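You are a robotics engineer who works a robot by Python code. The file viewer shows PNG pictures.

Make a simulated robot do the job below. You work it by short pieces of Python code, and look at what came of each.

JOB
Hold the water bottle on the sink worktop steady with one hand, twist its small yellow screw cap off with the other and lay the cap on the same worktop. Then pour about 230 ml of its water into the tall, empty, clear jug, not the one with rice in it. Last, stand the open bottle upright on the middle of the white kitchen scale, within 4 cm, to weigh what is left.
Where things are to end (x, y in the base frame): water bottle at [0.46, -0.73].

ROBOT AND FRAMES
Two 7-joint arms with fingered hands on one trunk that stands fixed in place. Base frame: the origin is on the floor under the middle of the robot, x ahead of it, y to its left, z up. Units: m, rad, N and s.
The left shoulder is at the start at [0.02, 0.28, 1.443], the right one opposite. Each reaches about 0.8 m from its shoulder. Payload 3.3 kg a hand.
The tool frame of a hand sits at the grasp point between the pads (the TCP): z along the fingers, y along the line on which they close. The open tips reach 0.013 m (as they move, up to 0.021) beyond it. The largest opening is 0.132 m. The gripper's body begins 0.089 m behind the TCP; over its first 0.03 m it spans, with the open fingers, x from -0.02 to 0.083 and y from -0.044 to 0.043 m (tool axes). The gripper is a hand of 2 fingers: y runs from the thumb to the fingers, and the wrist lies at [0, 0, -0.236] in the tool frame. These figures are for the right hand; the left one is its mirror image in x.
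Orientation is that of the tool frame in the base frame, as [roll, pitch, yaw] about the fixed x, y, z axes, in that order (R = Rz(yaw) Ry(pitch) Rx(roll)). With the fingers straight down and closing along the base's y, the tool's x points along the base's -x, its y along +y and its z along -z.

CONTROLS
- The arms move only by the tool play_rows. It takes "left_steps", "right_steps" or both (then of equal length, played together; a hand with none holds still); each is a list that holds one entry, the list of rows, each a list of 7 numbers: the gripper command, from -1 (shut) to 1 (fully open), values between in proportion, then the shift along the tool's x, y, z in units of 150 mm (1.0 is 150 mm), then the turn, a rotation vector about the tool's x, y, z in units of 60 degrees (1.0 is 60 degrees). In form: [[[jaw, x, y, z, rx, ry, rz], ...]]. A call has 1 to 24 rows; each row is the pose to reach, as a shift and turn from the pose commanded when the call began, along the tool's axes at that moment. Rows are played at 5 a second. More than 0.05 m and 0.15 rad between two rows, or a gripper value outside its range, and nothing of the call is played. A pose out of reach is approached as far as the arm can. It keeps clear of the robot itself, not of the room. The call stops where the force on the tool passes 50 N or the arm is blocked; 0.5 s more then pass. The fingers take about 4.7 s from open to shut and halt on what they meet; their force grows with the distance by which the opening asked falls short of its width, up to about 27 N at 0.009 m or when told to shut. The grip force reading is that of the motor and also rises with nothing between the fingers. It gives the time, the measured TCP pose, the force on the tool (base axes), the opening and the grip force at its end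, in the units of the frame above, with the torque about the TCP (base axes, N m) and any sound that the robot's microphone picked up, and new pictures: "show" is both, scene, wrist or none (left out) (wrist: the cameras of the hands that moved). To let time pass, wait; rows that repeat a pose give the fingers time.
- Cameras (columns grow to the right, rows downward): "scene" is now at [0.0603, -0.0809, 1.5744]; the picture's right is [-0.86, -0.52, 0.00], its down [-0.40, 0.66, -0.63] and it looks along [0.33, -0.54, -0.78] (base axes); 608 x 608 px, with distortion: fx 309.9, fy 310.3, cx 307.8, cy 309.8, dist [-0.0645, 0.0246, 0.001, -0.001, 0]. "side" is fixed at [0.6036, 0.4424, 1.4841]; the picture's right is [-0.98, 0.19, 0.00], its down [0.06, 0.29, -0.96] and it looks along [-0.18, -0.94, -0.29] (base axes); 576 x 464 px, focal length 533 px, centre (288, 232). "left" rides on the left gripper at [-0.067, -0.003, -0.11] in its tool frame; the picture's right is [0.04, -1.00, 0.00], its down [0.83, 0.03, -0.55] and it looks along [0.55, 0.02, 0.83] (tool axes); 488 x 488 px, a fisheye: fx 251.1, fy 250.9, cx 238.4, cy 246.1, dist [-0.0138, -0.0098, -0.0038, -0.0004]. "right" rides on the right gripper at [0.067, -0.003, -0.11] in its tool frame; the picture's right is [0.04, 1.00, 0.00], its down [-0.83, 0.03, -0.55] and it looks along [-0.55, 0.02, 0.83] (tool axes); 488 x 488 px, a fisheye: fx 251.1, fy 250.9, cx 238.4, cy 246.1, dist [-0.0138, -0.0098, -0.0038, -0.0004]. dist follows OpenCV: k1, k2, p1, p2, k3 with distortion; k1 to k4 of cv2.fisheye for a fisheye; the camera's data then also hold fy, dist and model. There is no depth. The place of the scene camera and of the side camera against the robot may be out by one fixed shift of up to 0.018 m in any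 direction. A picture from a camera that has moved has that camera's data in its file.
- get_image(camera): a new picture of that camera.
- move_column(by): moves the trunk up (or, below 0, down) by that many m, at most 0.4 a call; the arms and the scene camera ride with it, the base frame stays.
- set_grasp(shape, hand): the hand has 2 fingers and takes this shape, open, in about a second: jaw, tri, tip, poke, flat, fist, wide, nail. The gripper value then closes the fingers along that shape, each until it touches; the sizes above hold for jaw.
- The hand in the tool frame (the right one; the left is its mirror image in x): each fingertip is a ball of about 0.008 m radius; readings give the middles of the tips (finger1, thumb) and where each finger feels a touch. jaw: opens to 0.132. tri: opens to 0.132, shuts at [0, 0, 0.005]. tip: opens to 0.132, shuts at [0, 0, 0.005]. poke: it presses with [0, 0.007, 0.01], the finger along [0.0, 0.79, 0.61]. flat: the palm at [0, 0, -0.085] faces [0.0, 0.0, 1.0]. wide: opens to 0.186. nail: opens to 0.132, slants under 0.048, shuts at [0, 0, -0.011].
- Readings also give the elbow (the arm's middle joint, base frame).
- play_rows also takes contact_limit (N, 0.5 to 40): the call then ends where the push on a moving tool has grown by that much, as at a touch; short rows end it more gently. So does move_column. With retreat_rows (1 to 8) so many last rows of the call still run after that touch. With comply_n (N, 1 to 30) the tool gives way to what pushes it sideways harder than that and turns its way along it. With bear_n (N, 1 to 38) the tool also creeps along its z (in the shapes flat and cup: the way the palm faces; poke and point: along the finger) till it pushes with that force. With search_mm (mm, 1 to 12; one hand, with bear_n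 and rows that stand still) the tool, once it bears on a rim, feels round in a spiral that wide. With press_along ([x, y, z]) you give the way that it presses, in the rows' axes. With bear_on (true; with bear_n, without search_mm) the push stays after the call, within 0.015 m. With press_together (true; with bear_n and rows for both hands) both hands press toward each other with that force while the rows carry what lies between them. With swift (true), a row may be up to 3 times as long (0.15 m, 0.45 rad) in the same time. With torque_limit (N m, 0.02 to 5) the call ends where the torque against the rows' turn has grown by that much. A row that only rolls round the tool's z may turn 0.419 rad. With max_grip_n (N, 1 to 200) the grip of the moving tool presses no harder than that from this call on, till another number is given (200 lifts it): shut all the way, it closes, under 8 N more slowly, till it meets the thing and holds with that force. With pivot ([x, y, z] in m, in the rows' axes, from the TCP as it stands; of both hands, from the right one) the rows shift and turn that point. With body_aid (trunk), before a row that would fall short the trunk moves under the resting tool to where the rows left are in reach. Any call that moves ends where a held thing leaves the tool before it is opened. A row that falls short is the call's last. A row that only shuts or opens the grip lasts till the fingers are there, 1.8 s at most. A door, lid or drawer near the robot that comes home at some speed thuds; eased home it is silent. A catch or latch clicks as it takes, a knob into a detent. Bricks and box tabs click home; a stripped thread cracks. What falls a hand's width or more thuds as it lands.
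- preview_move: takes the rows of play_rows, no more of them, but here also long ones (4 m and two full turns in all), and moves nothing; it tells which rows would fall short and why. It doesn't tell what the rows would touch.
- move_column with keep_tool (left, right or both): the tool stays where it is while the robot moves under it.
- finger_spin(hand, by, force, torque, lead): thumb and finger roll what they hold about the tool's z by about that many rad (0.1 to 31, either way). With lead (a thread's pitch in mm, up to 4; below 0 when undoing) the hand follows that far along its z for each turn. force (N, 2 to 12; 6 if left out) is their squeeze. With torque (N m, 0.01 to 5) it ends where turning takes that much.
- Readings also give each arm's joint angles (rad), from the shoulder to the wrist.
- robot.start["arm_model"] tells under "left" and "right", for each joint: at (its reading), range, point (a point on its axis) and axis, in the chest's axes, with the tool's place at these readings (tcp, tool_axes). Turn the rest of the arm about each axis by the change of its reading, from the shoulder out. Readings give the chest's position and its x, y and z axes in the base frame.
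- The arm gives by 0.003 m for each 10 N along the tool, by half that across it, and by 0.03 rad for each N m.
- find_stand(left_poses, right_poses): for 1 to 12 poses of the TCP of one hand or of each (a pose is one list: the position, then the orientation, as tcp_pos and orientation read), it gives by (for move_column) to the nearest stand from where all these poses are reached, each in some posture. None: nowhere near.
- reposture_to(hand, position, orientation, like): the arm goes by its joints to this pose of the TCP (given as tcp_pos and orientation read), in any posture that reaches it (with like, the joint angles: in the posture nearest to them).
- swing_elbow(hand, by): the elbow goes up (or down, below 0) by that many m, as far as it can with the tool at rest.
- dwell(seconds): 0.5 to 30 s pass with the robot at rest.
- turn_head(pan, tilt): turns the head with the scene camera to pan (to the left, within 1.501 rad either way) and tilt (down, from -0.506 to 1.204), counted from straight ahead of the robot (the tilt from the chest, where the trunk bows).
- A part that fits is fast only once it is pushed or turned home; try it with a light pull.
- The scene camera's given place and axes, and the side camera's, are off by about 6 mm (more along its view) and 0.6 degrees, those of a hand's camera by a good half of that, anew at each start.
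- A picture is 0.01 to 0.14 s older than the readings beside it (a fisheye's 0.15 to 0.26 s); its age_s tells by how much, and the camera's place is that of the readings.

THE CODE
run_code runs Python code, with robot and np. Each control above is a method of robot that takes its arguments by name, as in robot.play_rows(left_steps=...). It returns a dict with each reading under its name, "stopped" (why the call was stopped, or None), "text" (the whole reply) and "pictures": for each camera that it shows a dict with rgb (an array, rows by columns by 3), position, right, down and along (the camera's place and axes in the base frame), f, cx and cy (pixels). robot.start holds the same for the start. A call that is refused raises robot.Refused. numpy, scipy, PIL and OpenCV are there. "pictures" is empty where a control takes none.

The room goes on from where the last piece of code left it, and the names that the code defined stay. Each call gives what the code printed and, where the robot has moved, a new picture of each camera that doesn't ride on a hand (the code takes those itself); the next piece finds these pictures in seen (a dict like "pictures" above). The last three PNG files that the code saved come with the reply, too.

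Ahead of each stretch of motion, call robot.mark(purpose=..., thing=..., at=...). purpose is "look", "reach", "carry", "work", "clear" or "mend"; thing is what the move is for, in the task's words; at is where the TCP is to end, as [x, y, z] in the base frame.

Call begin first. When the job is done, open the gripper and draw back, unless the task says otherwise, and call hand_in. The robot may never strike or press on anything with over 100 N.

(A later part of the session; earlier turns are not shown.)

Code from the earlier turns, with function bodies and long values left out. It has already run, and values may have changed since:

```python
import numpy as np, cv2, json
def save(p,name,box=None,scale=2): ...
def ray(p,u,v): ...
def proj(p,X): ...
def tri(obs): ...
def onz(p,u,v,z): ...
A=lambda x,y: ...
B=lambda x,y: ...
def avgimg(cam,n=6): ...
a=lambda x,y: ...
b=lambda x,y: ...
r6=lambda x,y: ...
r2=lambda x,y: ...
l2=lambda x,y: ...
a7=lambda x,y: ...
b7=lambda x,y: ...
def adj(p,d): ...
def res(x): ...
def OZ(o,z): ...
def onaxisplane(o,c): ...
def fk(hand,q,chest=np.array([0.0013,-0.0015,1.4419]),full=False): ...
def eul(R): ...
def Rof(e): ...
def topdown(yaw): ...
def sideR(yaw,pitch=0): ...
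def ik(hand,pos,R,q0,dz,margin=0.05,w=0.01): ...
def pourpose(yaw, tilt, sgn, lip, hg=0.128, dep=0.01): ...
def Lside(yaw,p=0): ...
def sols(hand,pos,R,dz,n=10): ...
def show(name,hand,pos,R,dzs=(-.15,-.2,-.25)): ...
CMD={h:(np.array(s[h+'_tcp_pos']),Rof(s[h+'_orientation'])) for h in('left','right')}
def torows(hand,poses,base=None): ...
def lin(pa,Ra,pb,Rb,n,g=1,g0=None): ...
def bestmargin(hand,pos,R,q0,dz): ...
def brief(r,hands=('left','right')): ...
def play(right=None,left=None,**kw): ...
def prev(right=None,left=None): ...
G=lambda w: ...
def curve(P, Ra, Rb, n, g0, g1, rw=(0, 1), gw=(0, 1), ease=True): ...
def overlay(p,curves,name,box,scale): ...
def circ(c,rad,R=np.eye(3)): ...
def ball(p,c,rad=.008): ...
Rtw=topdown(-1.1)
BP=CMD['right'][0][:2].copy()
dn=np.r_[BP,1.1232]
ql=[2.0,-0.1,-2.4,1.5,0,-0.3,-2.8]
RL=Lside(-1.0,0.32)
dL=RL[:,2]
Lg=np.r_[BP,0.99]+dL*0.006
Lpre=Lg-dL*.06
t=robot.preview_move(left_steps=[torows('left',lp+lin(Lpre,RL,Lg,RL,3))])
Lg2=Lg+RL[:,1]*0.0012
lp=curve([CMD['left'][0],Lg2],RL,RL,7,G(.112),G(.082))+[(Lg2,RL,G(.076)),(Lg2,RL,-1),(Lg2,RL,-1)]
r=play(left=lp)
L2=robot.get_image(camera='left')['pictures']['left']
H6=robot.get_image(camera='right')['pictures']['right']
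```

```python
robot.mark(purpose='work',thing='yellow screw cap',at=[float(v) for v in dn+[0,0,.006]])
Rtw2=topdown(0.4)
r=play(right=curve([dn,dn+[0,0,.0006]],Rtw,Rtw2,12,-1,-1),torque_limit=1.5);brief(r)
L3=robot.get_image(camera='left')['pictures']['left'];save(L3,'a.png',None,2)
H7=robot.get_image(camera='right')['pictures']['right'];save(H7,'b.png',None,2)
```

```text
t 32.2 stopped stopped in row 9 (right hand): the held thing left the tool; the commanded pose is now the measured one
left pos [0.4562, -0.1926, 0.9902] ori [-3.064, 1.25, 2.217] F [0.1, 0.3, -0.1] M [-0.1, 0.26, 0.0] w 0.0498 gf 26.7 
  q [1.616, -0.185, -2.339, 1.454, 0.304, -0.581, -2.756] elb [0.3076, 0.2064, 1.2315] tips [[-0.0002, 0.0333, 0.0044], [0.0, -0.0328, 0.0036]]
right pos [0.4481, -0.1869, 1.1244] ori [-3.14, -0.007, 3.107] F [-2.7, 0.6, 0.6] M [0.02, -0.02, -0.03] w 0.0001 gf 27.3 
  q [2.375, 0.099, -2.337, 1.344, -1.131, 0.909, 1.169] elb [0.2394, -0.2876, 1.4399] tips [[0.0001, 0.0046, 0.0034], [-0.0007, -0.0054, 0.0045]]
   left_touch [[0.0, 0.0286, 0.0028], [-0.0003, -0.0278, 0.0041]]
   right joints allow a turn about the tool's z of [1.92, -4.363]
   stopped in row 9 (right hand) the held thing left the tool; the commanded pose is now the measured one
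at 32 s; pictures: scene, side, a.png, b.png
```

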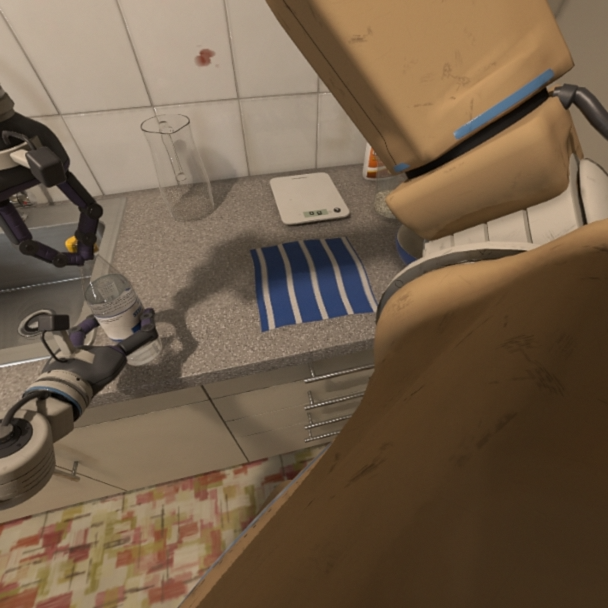

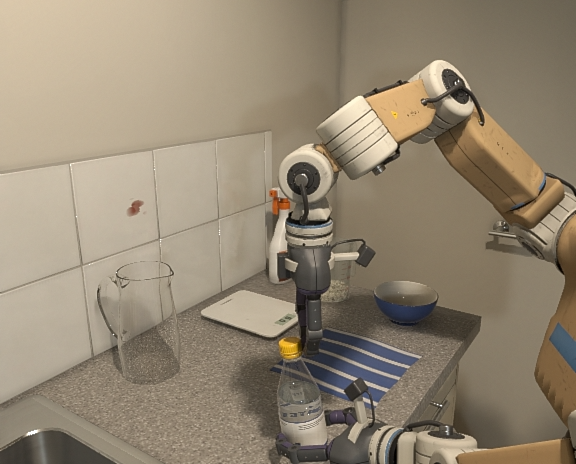

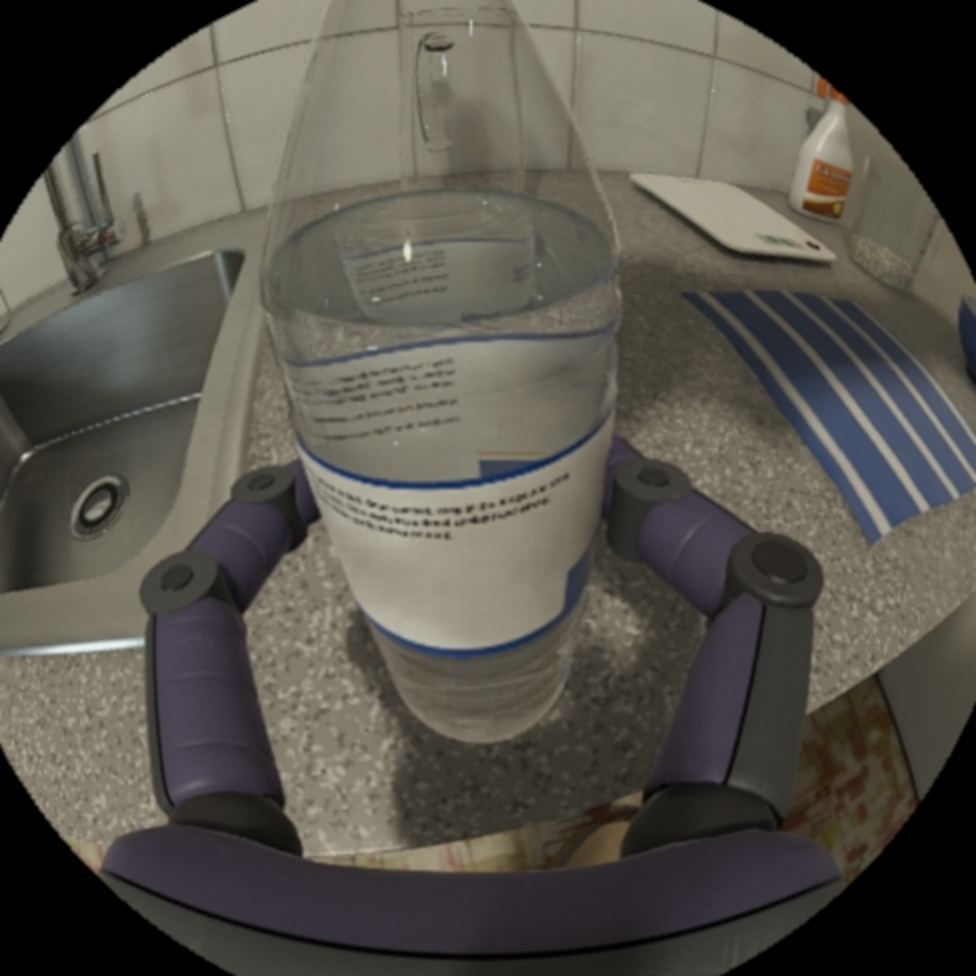

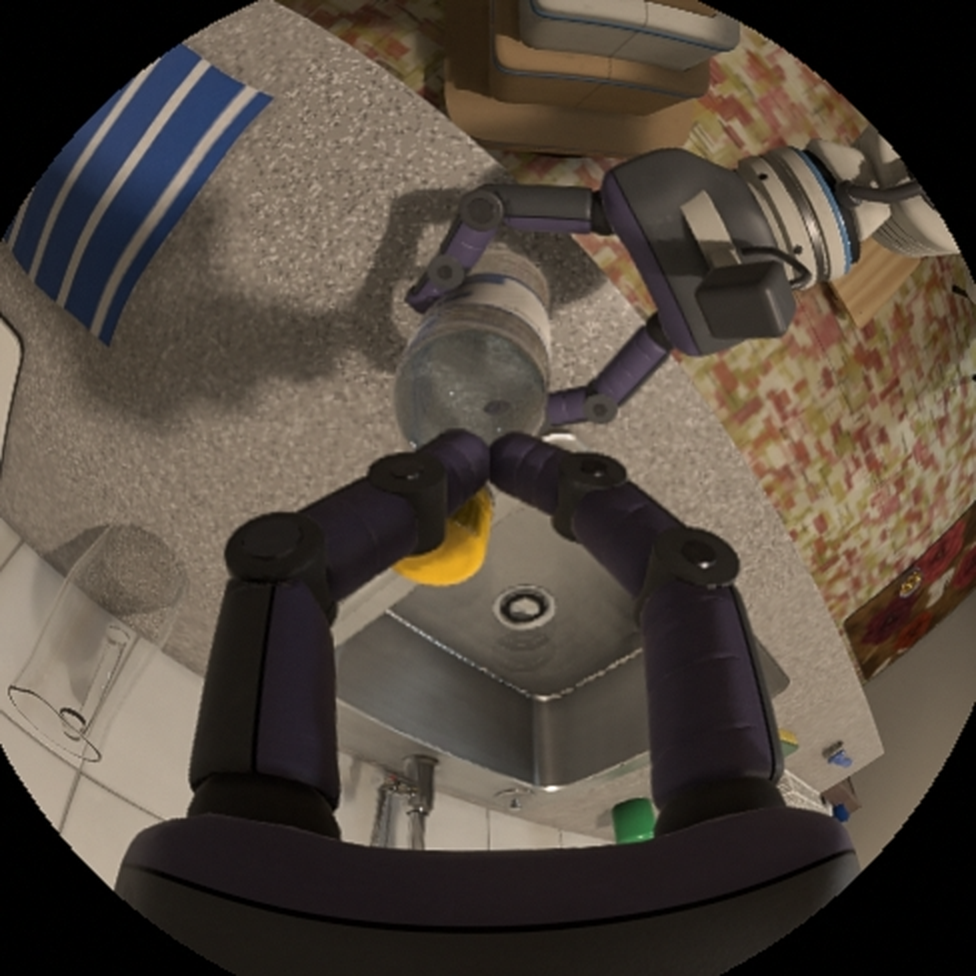

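```python
save(seen['side'],'a.png',(255,310,395,464),7)
save(seen['scene'],'b.png',(30,210,190,380),6)
save(H7,'c.png',(170,110,300,310),5)
```

```text
at 32 s; pictures: a.png, b.png, c.png
```

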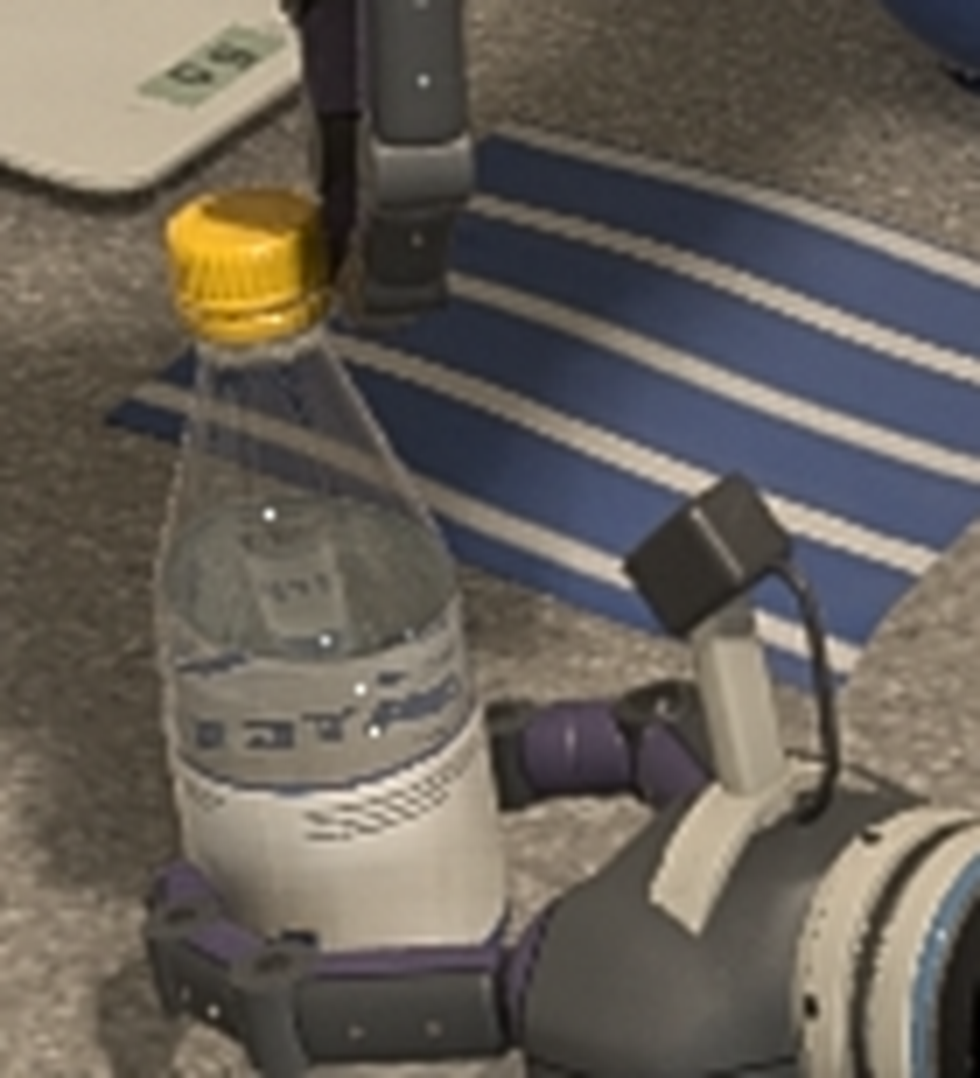

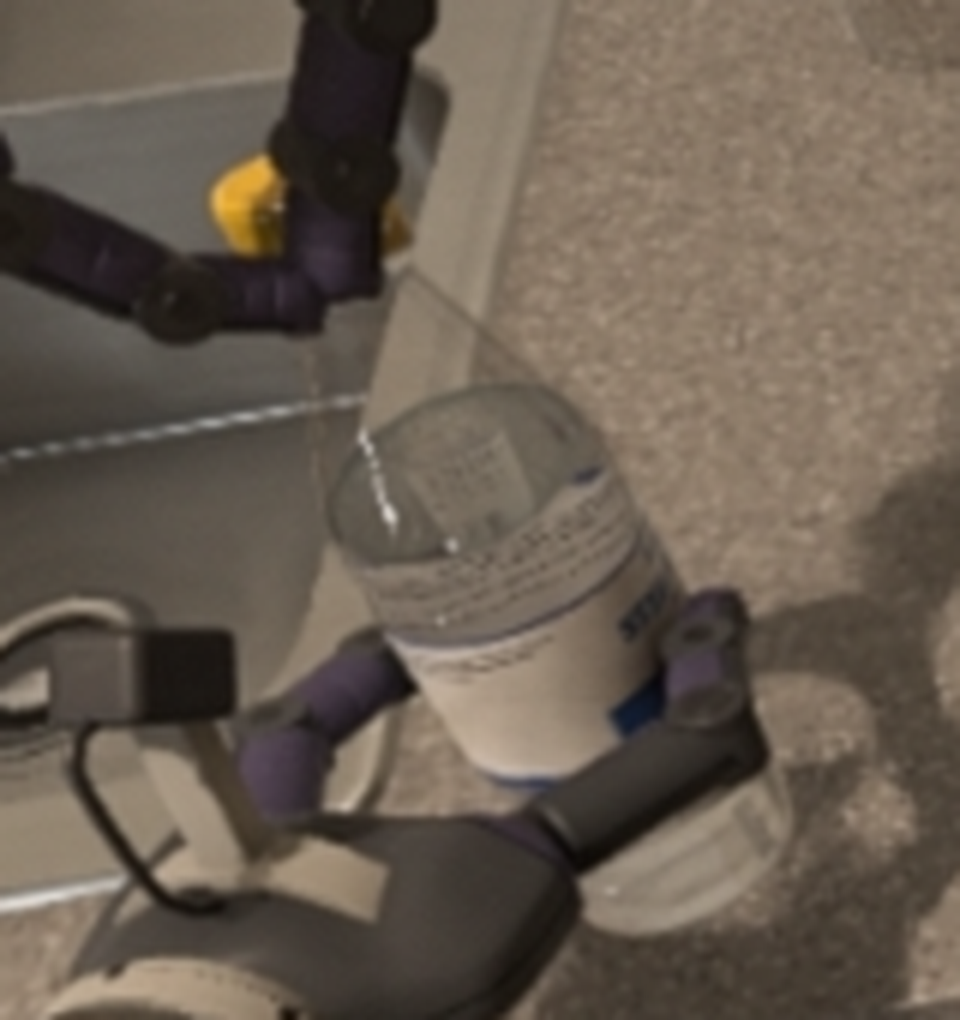

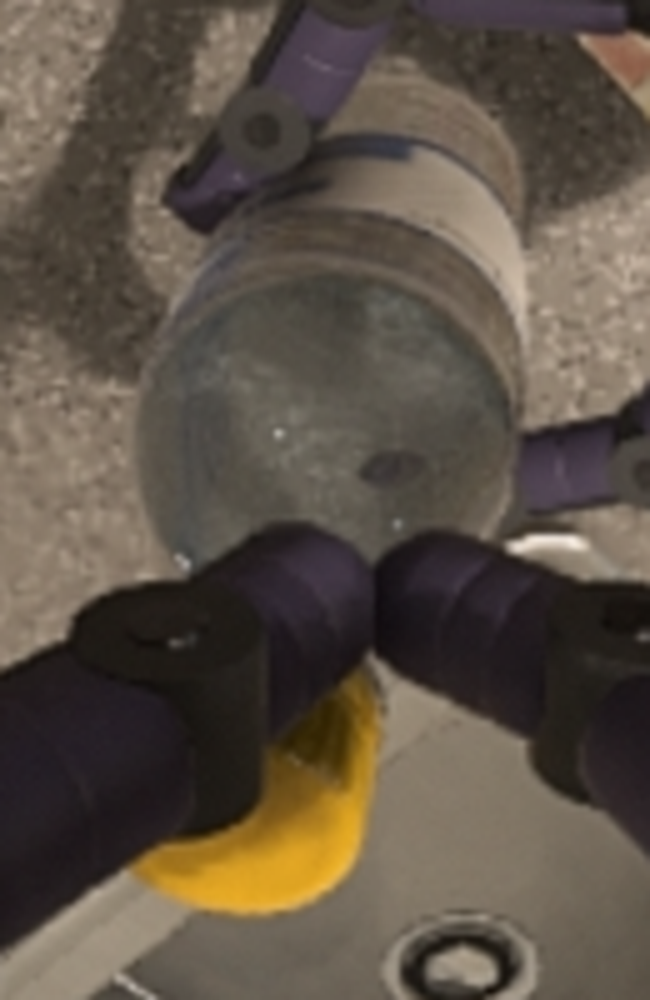

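```python
robot.mark(purpose='mend',thing='water bottle',at=[0.444,-0.178,1.15])
p0,R0=CMD['right'];Rt3=topdown(0.3);hov=np.array([0.443,-0.179,1.149])
rp=curve([p0,p0+[-.005,0,.012],hov],R0,Rt3,10,-1,G(.052),rw=(.4,1))
r=play(right=rp);brief(r)
pl_,Rl_=CMD['left']
r=play(left=[(pl_,Rl_,G(w)) for w in(.05,.054,.058,.062,.066,.070,.075,.08,.08)]);brief(r)
L4=robot.get_image(camera='left')['pictures']['left'];save(L4,'a.png',None,2)
H8=robot.get_image(camera='right')['pictures']['right'];save(H8,'b.png',None,2)
```

```text
t 34.7 stopped None
left pos [0.4559, -0.1922, 0.9907] ori [-3.088, 1.252, 2.192] F [-1.3, 1.1, 0.2] M [0.02, 0.08, 0.02] w 0.0496 gf 26.9 
  q [1.618, -0.185, -2.342, 1.459, 0.304, -0.588, -2.763] elb [0.3105, 0.2074, 1.2317] tips [[0.0002, 0.032, 0.005], [0.0, -0.0328, 0.0036]]
right pos [0.4435, -0.1797, 1.1478] ori [3.14, -0.001, -2.844] F [-0.1, 0.2, -0.2] M [-0.02, -0.03, 0.0] w 0.0525 gf 0.0 
  q [2.438, 0.063, -2.36, 1.321, -1.127, 0.984, 0.834] elb [0.2311, -0.28, 1.4506] tips [[0.0003, 0.0329, 0.0054], [0.0, -0.0339, 0.004]]
   left_touch [[0.0005, 0.0279, 0.0028], [0.0011, -0.0281, 0.0044]]
   right joints allow a turn about the tool's z of [2.269, -4.014]
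t 37.4 stopped None
left pos [0.4563, -0.1926, 0.9909] ori [-3.095, 1.253, 2.188] F [-0.1, -0.1, 0.8] M [0.0, 0.01, 0.0] w 0.0779 gf 0.2 
  q [1.618, -0.187, -2.342, 1.457, 0.307, -0.59, -2.765] elb [0.3068, 0.2036, 1.232] tips [[0.0004, 0.0471, 0.0046], [0.0005, -0.0486, 0.004]]
right pos [0.4436, -0.18, 1.1477] ori [3.141, -0.002, -2.844] F [-0.6, -0.4, 0.6] M [0.01, 0.01, 0.03] w 0.0525 gf 0.0 
  q [2.438, 0.063, -2.36, 1.323, -1.127, 0.983, 0.836] elb [0.2311, -0.28, 1.4506] tips [[0.0003, 0.0329, 0.0054], [0.0, -0.0339, 0.004]]
   left_mean force [-0.23, 0.19, -0.13]
   right_mean force [-0.05, 0.05, 0.02]
   left joints allow a turn about the tool's z of [0.349, -4.014]
at 37 s; pictures: scene, side, a.png, b.png
```

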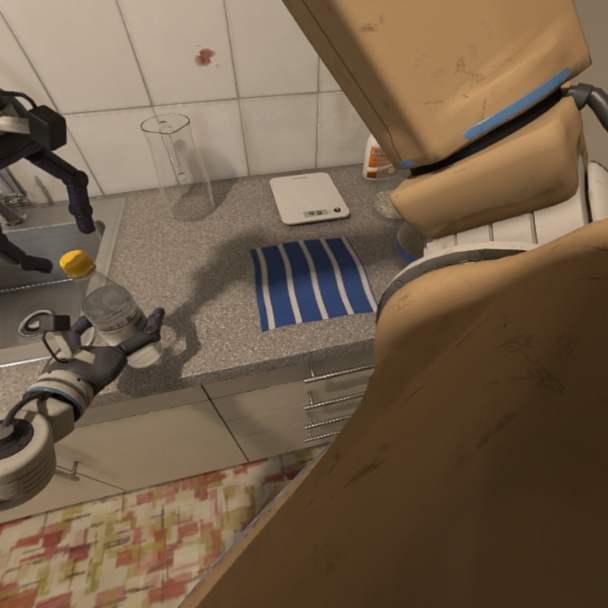

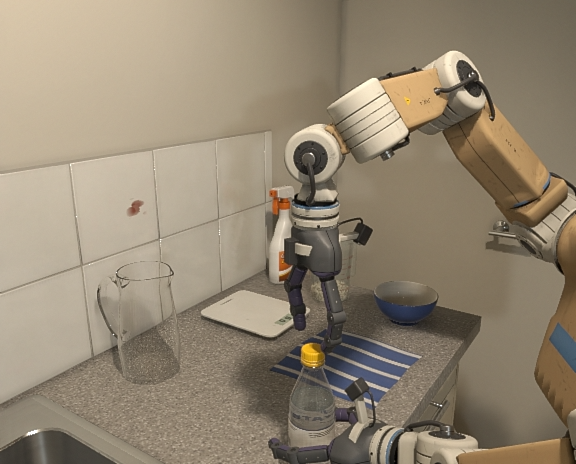

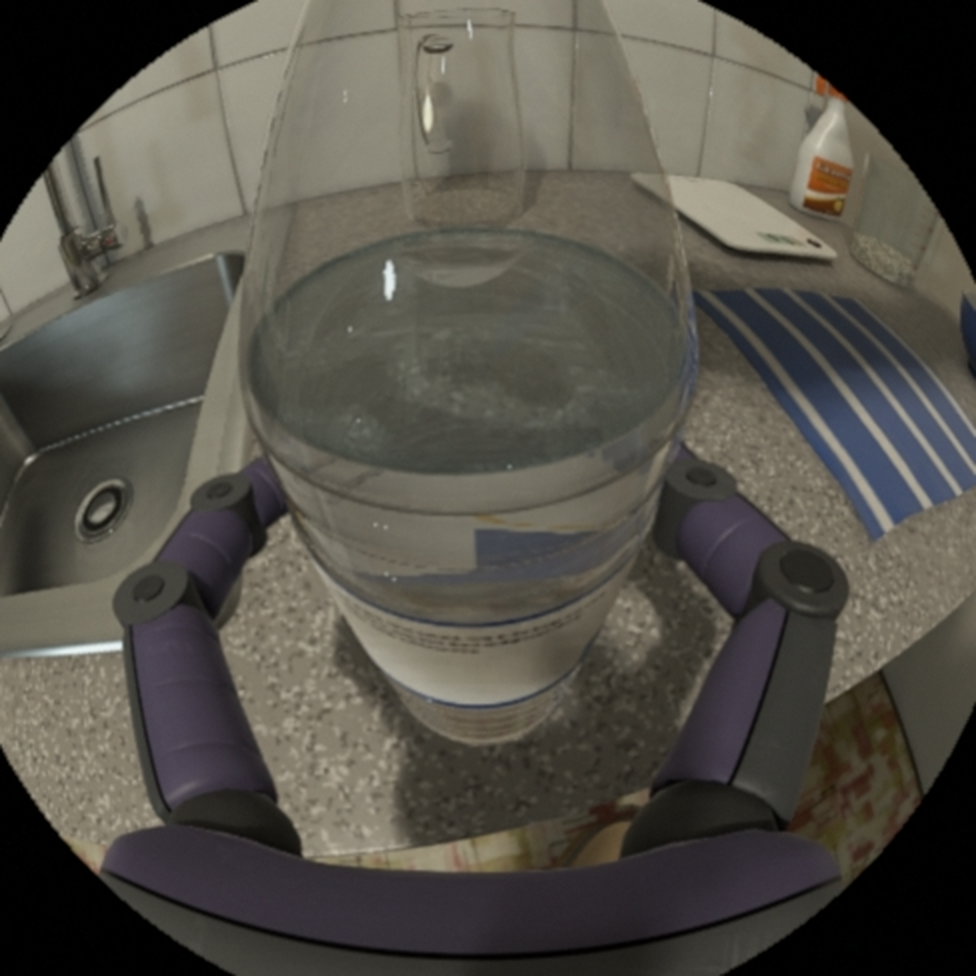

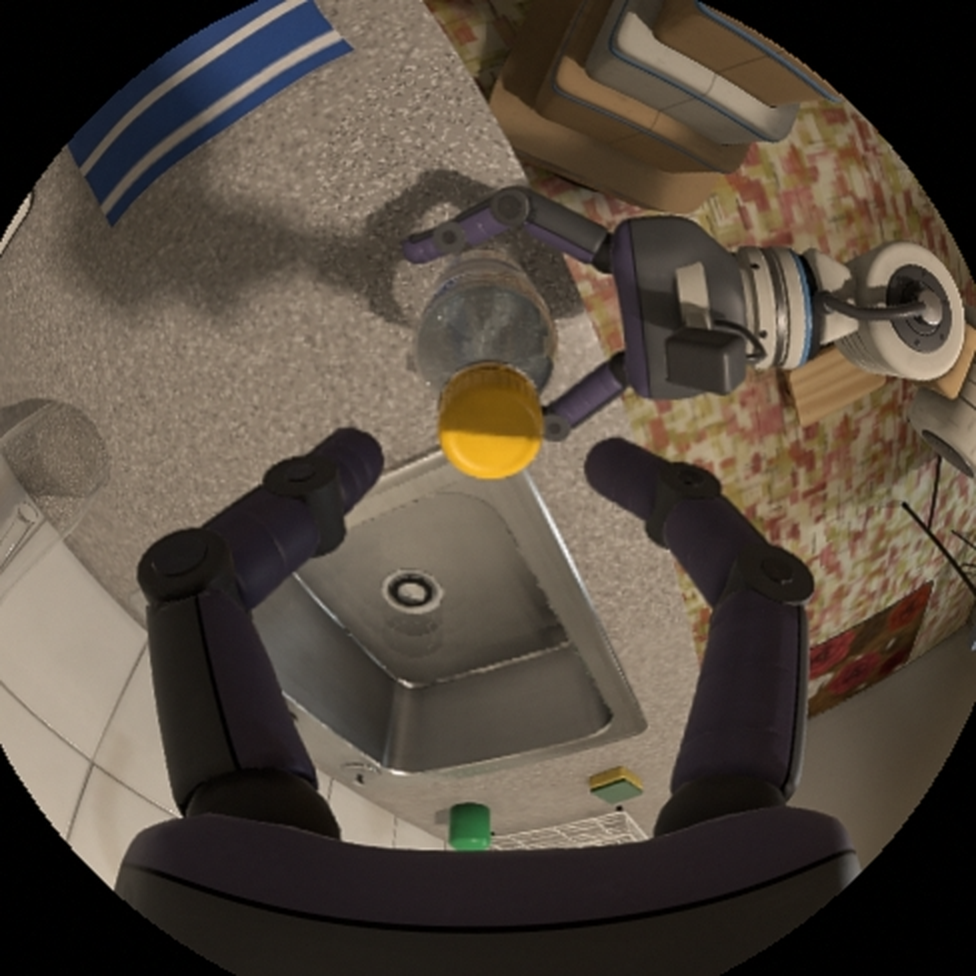

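```python
def toolcam(p):
    q=dict(p);q['position']=np.array([.067,-.003,-.11]);q['right']=np.array([.0412,.9991,.002]);q['down']=np.array([-.8325,.0332,-.553]);q['along']=np.array([-.5525,.0243,.8331]);return q
def onx(p,u,v,x):
    o,d=ray(toolcam(p),u/2-.5,v/2-.5);return o+d*(x-o[0])/d[0]
print('shut')
for uv in[(267,541),(402,470),(595,468),(700,553)]: print(onx(H7,*uv,.011))
print('inner silhouette')
for uv in[(337,770),(335,620),(345,590),(415,545),(445,510),(485,480),(645,600),(660,760),(570,540)]: print(onx(H7,*uv,0))
H8=robot.get_image(camera='right')['pictures']['right'];L4=robot.get_image(camera='left')['pictures']['left']
c=onz(H8,491/2-.5,432/2-.5,1.1275);print(c)
overlay(H8,[(circ(c,.0155),(255,0,0)),(circ(c-[0,0,.013],.0155),(0,0,255)),(circ(np.r_[c[:2],1.04],.0325),(0,255,0))],'a.png',(190,115,300,250),8)
overlay(L4,[(circ(np.r_[c[:2],z],.032),(255,0,0)) for z in(.915,.975,1.023,1.047)],'b.png',(0,0,488,488),2)
save(seen['side'],'c.png',(285,325,345,385),12)
```

```text
shut
[ 0.011  -0.039  -0.0438]
[ 0.011  -0.0169 -0.0175]
[ 0.011   0.0262 -0.0135]
[ 0.011   0.0413 -0.0433]
inner silhouette
[ 0.     -0.0201 -0.0809]
[ 0.     -0.0257 -0.0516]
[ 0.     -0.0253 -0.0438]
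[ 0.     -0.0132 -0.0294]
[ 0.     -0.0076 -0.0164]
[ 0.      0.0018 -0.0028]
[ 0.      0.0324 -0.0445]
[ 0.      0.0269 -0.0791]
[ 0.      0.02   -0.0261]
[ 0.4423 -0.1757  1.1275]
at 37 s; pictures: a.png, b.png, c.png
```

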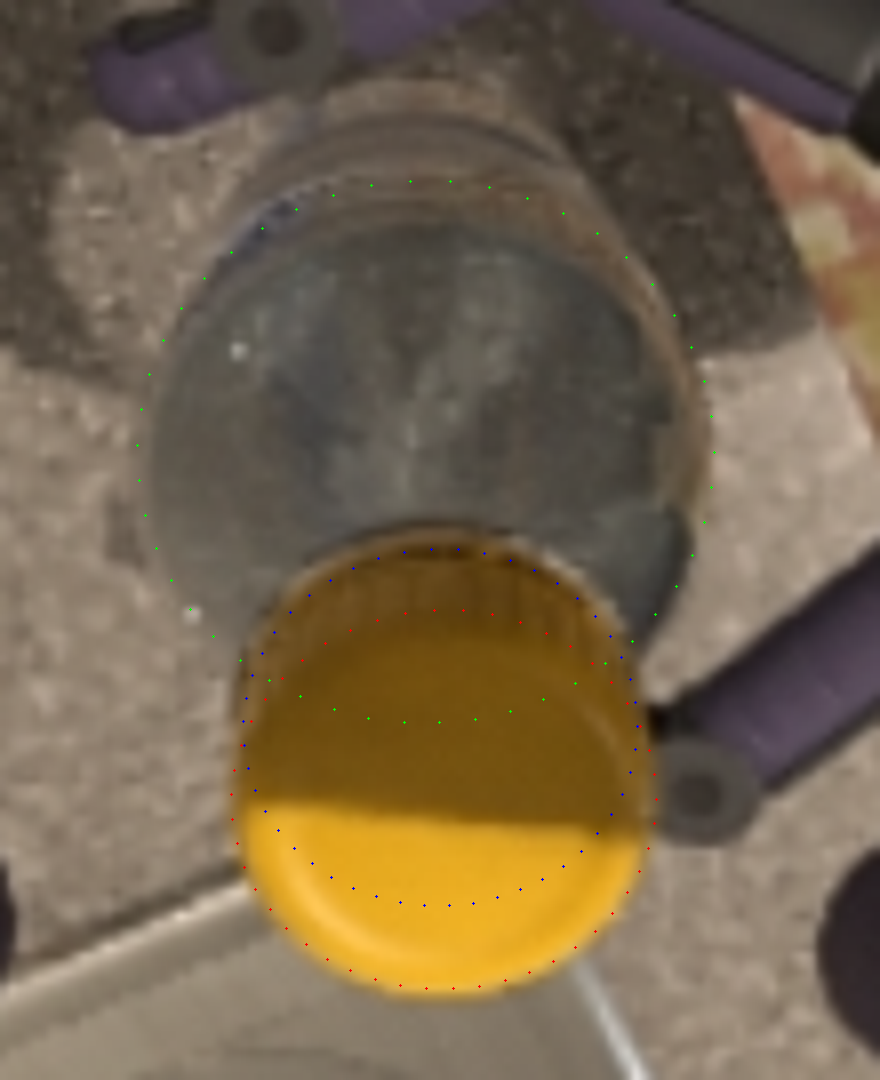

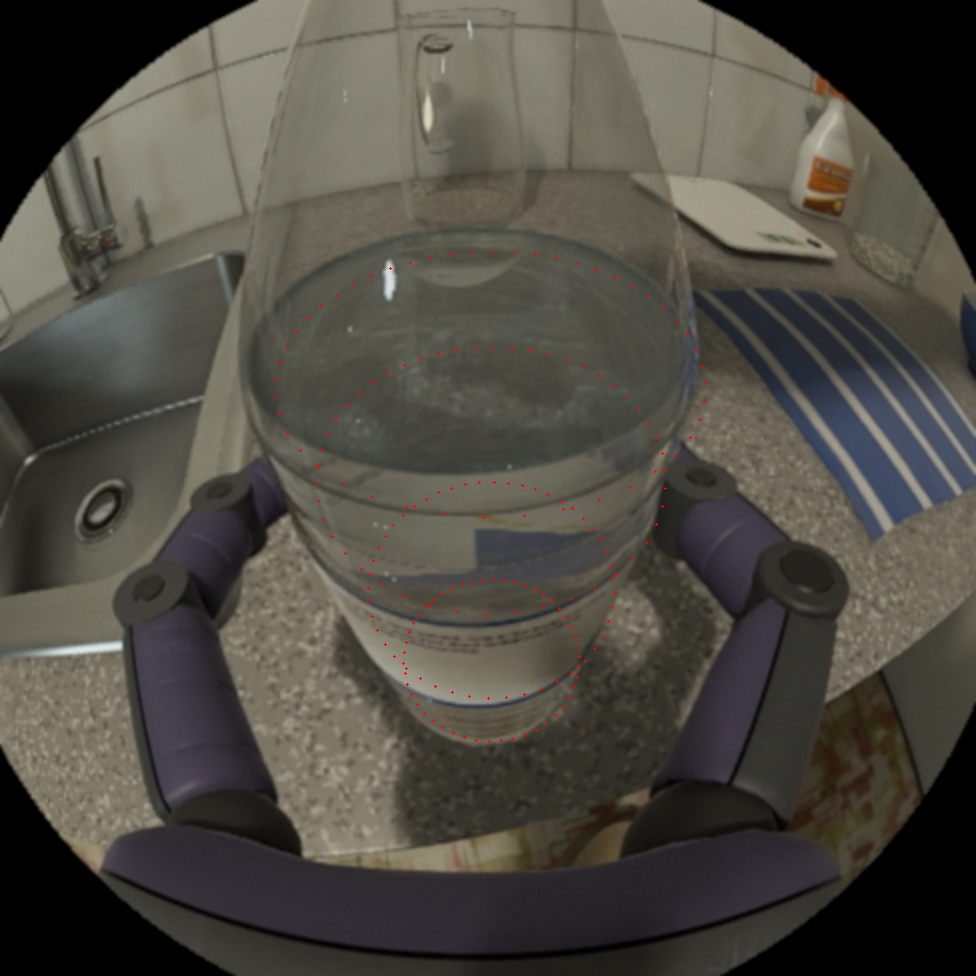

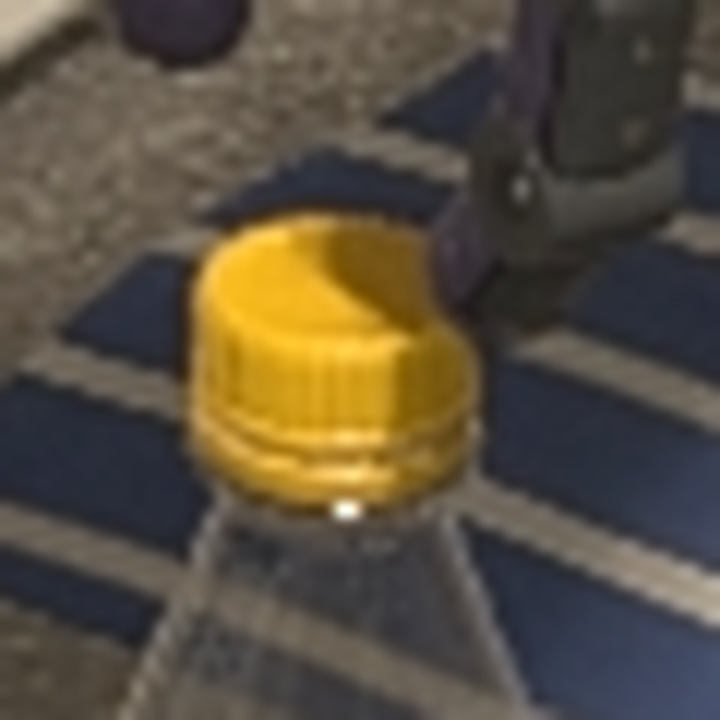

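```python
CMD['left']=(np.array(r['left_tcp_pos']),Rof(r['left_orientation']))
CMD['right']=(np.array(r['right_tcp_pos']),Rt3)
BP=np.array([0.443,-0.1757])
for yaw in(-0.9,-1.0,-1.1):
  for p in(0.05,0.12,0.2):
    R=Lside(yaw,p);g=np.r_[BP,1.0]+R[:,2]*.05
    print(yaw,p,*bestmargin('left',g,R,r['left_joint angles'],-.2)[:2],robot.preview_move(left_steps=[torows('left',lin(*CMD['left'],g,R,6))])['text'].split('\n')[0][:150])
```

```text
-0.9 0.05 0.083 [ 1.35 -0.32 -2.46  1.1   0.66 -0.66 -2.92] every row is in reach
-0.9 0.12 0.107 [ 1.4  -0.29 -2.4   1.17  0.54 -0.65 -2.89] every row is in reach
-0.9 0.2 0.134 [ 1.43 -0.27 -2.32  1.22  0.39 -0.64 -2.87] every row is in reach
-1.0 0.05 0.089 [ 1.35 -0.29 -2.48  1.07  0.69 -0.52 -2.91] every row is in reach
-1.0 0.12 0.122 [ 1.41 -0.28 -2.44  1.13  0.58 -0.52 -2.88] every row is in reach
-1.0 0.2 0.145 [ 1.45 -0.26 -2.36  1.19  0.44 -0.51 -2.86] every row is in reach
-1.1 0.05 0.093 [ 1.34 -0.27 -2.47  1.01  0.71 -0.36 -2.91] every row is in reach
-1.1 0.12 0.12 [ 1.4  -0.26 -2.45  1.08  0.62 -0.37 -2.88] every row is in reach
-1.1 0.2 0.153 [ 1.46 -0.25 -2.4   1.15  0.49 -0.37 -2.85] every row is in reach
at 37 s; pictures: scene, side
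```

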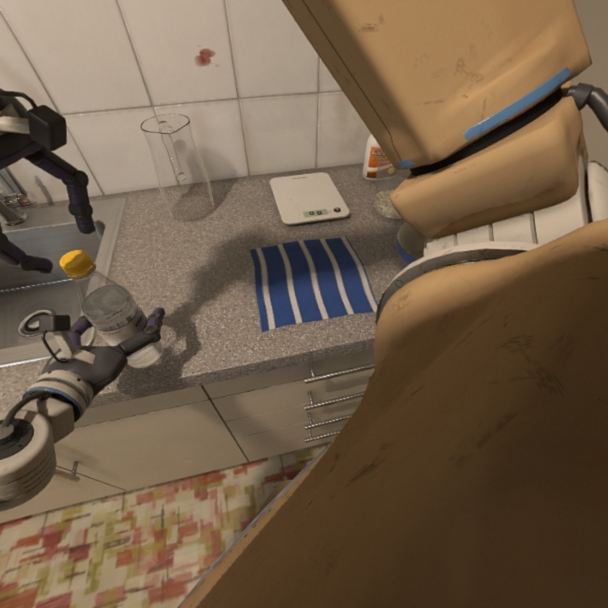

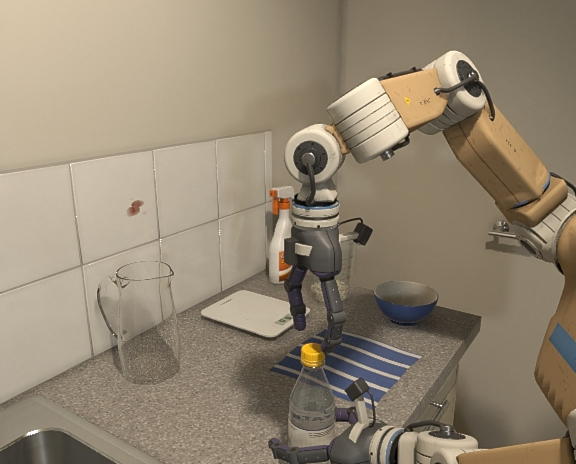

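```python
RL=Lside(-1.0,0.08);dL=RL[:,2];Lg=np.array([.442,-.1752,.996])+dL*.045
robot.mark(purpose='mend',thing='water bottle',at=[float(v) for v in Lg])
lp=curve([CMD['left'][0],Lg],CMD['left'][1],RL,7,G(.08),G(.05))+[(Lg,RL,G(w)) for w in(.044,.038,.032)]+[(Lg,RL,-1)]*3
r=play(left=lp);brief(r)
H9=robot.get_image(camera='right')['pictures']['right'];save(H9,'a.png',(130,60,400,290),4)
```

```text
t 42.2 stopped None
left pos [0.4656, -0.2131, 0.9917] ori [3.092, 1.491, 2.09] F [0.6, -0.2, -1.0] M [-0.02, 0.01, 0.01] w 0.0171 gf 26.7 
  q [1.398, -0.265, -2.47, 1.178, 0.693, -0.564, -2.962] elb [0.2933, 0.1863, 1.1728] tips [[0.0003, 0.0014, -0.0009], [0.0002, -0.0128, 0.0012]]
right pos [0.4437, -0.1797, 1.1487] ori [3.141, -0.002, -2.844] F [0.1, 0.4, 0.2] M [-0.01, -0.04, -0.01] w 0.0525 gf 0.1 
  q [2.436, 0.065, -2.358, 1.325, -1.127, 0.981, 0.838] elb [0.2311, -0.28, 1.4506] tips [[0.0003, 0.0329, 0.0054], [0.0, -0.0339, 0.004]]
   left_mean force [0.42, -0.16, 0.23]
   left_touch [[0.0, 0.0232, -0.0255], [-0.0006, -0.0216, -0.0209]]
   right_mean force [0.07, -0.02, 0.13]
   left joints allow a turn about the tool's z of [0.0, -3.84]
at 42 s; pictures: scene, side, a.png
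```

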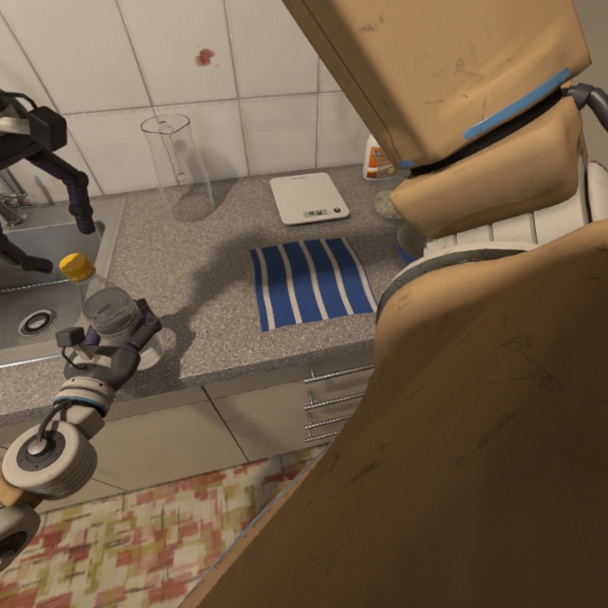

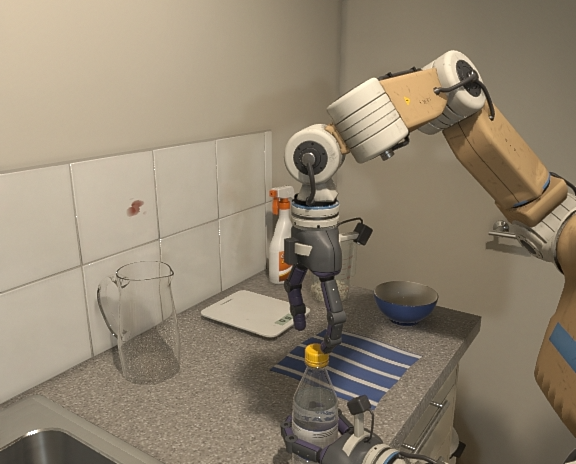

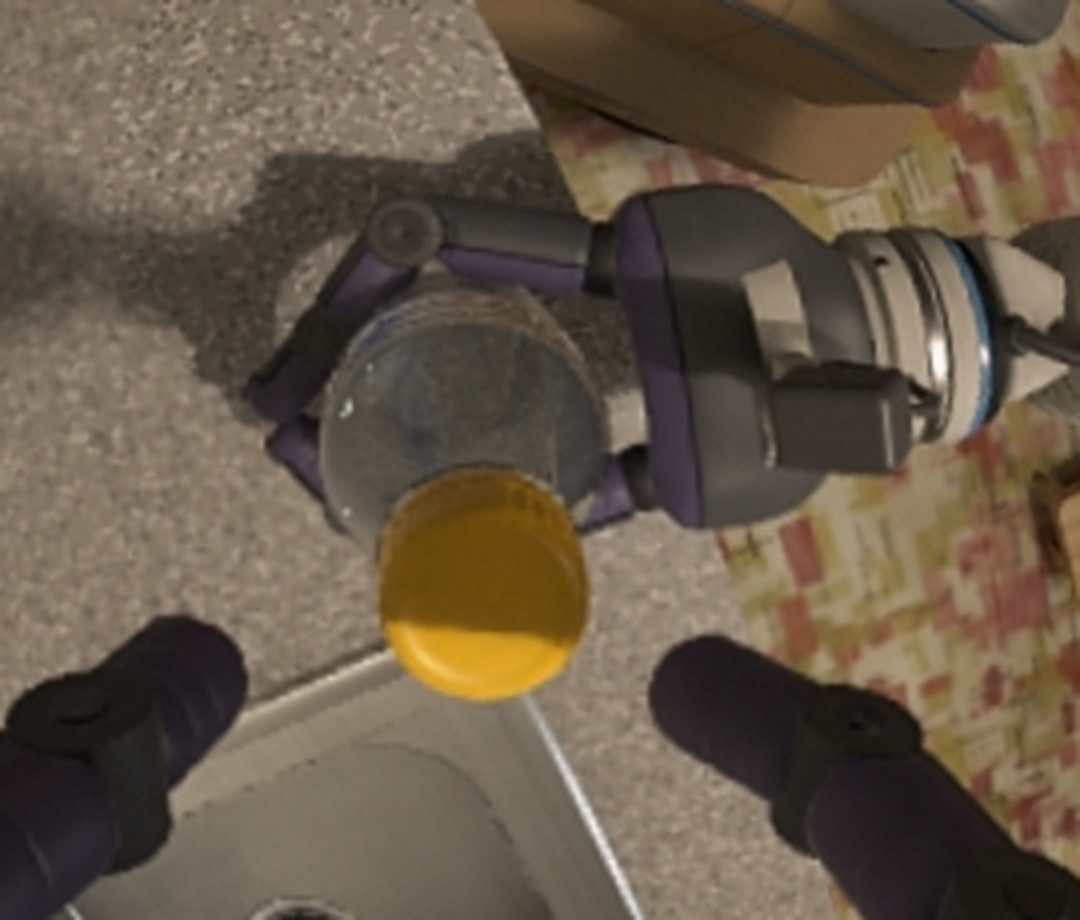

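```python
c=onz(H9,250.5,211.8,1.1272)-0.0023*Rt3[:,1];print(c)
Rt4=topdown(0.25);cp=np.r_[c[:2],1.1238]
pl_,Rl_=CMD['left']
rp=curve([CMD['right'][0],np.r_[c[:2],1.14],cp],Rt3,Rt4,6,G(.052),G(.042))
lp=lin(pl_,Rl_,pl_-[0,0,.0012],Rl_,6,-1)
r=play(right=rp,left=lp);brief(r)
def capview(r,name='a.png',ztop=None):
    H=robot.get_image(camera='right')['pictures']['right']
    p=np.array(r['right_tcp_pos']);R=Rof(r['right_orientation'])
    tips=p+np.array(r['right_fingertips'])@R.T+0.0023*R[:,1]
    ct=p+0.0023*R[:,1];ct[2]=ztop or 1.1272
    overlay(H,[(ball(H,tips[0]),(0,255,0)),(ball(H,tips[1]),(0,255,0)),(circ(ct,.0153),(255,0,0)),(circ(ct-[0,0,.013],.0155),(0,0,255))],name,(150,130,340,280),6)
    return H
H10=capview(r)
```

```text
[ 0.4398 -0.1759  1.1272]
t 43.9 stopped None
left pos [0.4666, -0.2126, 0.992] ori [3.097, 1.491, 2.091] F [0.4, -1.4, 2.3] M [0.03, 0.08, -0.05] w 0.0169 gf 26.9 
  q [1.396, -0.267, -2.47, 1.173, 0.689, -0.562, -2.958] elb [0.2907, 0.187, 1.168] tips [[-0.0008, 0.0018, -0.0006], [0.0003, -0.0121, 0.0004]]
right pos [0.4411, -0.1739, 1.1243] ori [3.138, -0.004, -2.894] F [-0.5, -0.2, 0.0] M [0.0, -0.01, 0.02] w 0.0414 gf 0.2 
  q [2.386, 0.101, -2.295, 1.388, -1.127, 0.888, 0.941] elb [0.2395, -0.2869, 1.4393] tips [[0.0005, 0.0287, 0.005], [0.0, -0.0289, 0.0043]]
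   left_touch [[-0.0006, 0.0239, -0.0258], [0.0, -0.0205, -0.0212]]
   left joints allow a turn about the tool's z of [0.0, -3.84]
   right joints allow a turn about the tool's z of [2.269, -4.189]
at 44 s; pictures: scene, side, a.png
```

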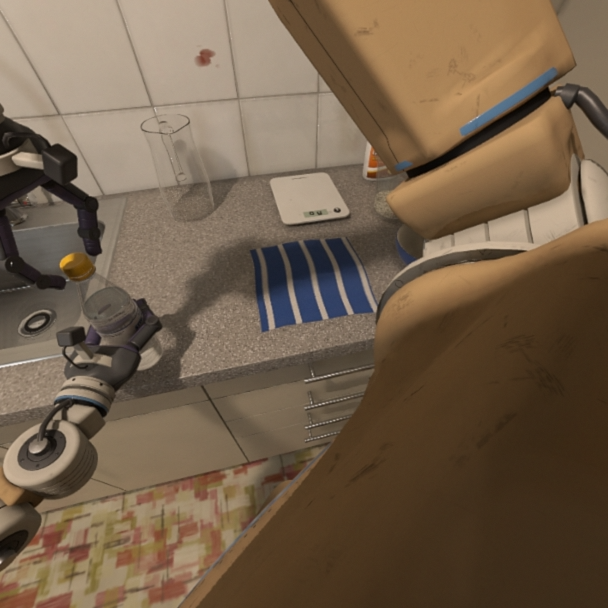

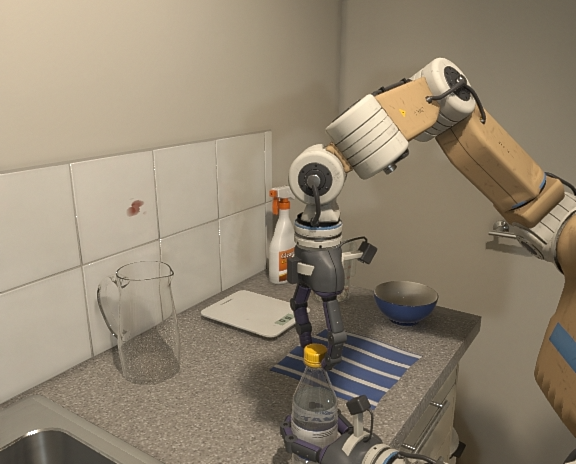

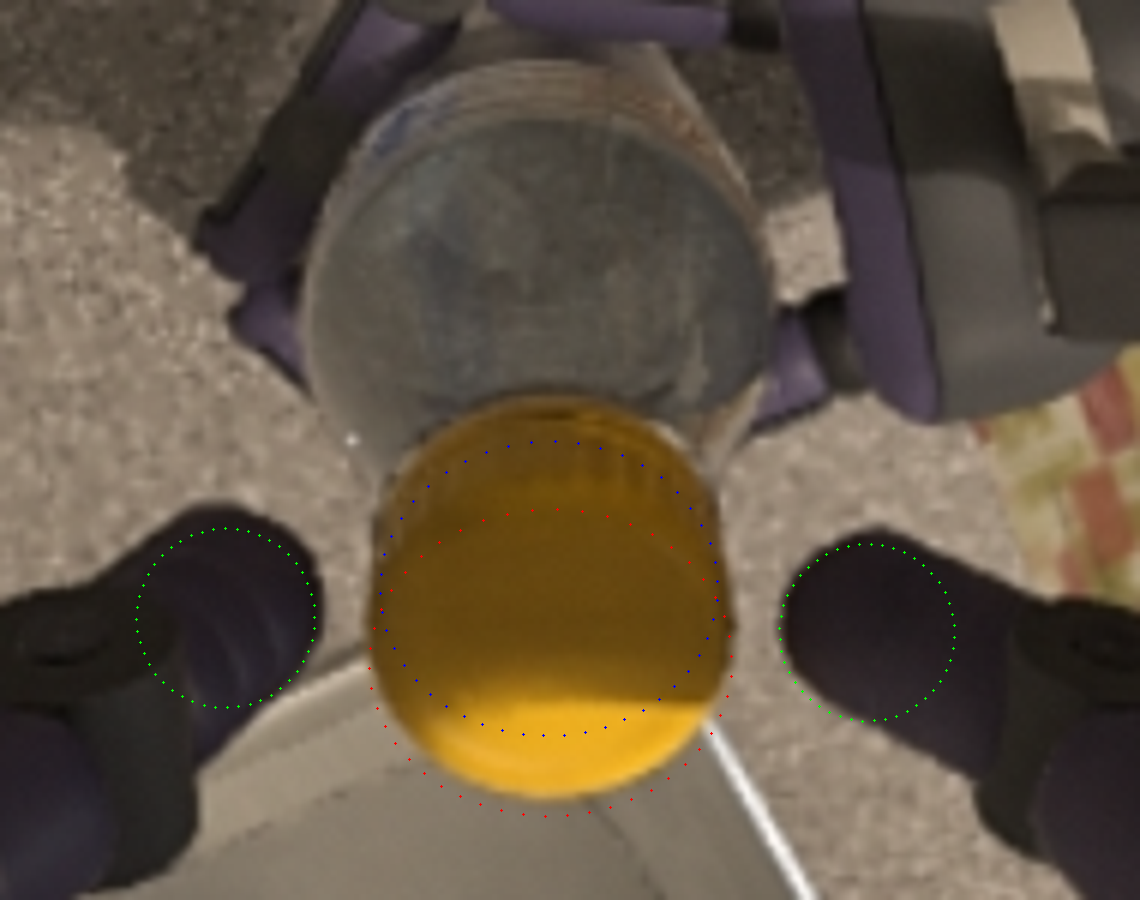

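```python
cp=CMD['right'][0]+0.0012*Rt4[:,0];pl_,Rl_=CMD['left'];pl2=pl_-[0,0,.0012]
r=play(right=[(cp,Rt4,G(.038)),(cp,Rt4,-1),(cp,Rt4,-1),(cp,Rt4,-1)],left=[(pl2,Rl_,-1)]*4);brief(r)
H11=capview(r)
```

```text
t 45.4 stopped None
left pos [0.4647, -0.2138, 0.991] ori [3.101, 1.491, 2.097] F [1.9, -0.5, 4.4] M [0.07, 0.09, -0.03] w 0.017 gf 26.6 
  q [1.396, -0.265, -2.47, 1.176, 0.691, -0.564, -2.96] elb [0.2883, 0.1879, 1.1701] tips [[-0.0008, 0.0018, -0.0006], [0.0003, -0.0121, 0.0004]]
right pos [0.4388, -0.1765, 1.123] ori [3.14, -0.003, -2.892] F [-0.4, -0.3, -0.2] M [0.04, -0.01, 0.01] w 0.0273 gf 27.1 
  q [2.384, 0.106, -2.292, 1.396, -1.127, 0.881, 0.944] elb [0.2373, -0.2923, 1.4385] tips [[-0.0001, 0.02, 0.0047], [-0.0002, -0.02, 0.0037]]
   left_mean force [1.5, -0.83, 4.88]
   left_touch [[-0.0004, 0.0243, -0.0266], [0.0005, -0.0196, -0.02]]
   right_mean force [-0.44, -0.17, 0.2]
   right_touch [[0.0001, 0.0163, 0.004], [-0.0002, -0.0145, 0.0041]]
   left joints allow a turn about the tool's z of [0.0, -3.84]
   right joints allow a turn about the tool's z of [2.269, -4.189]
at 45 s; pictures: scene, side, a.png
```

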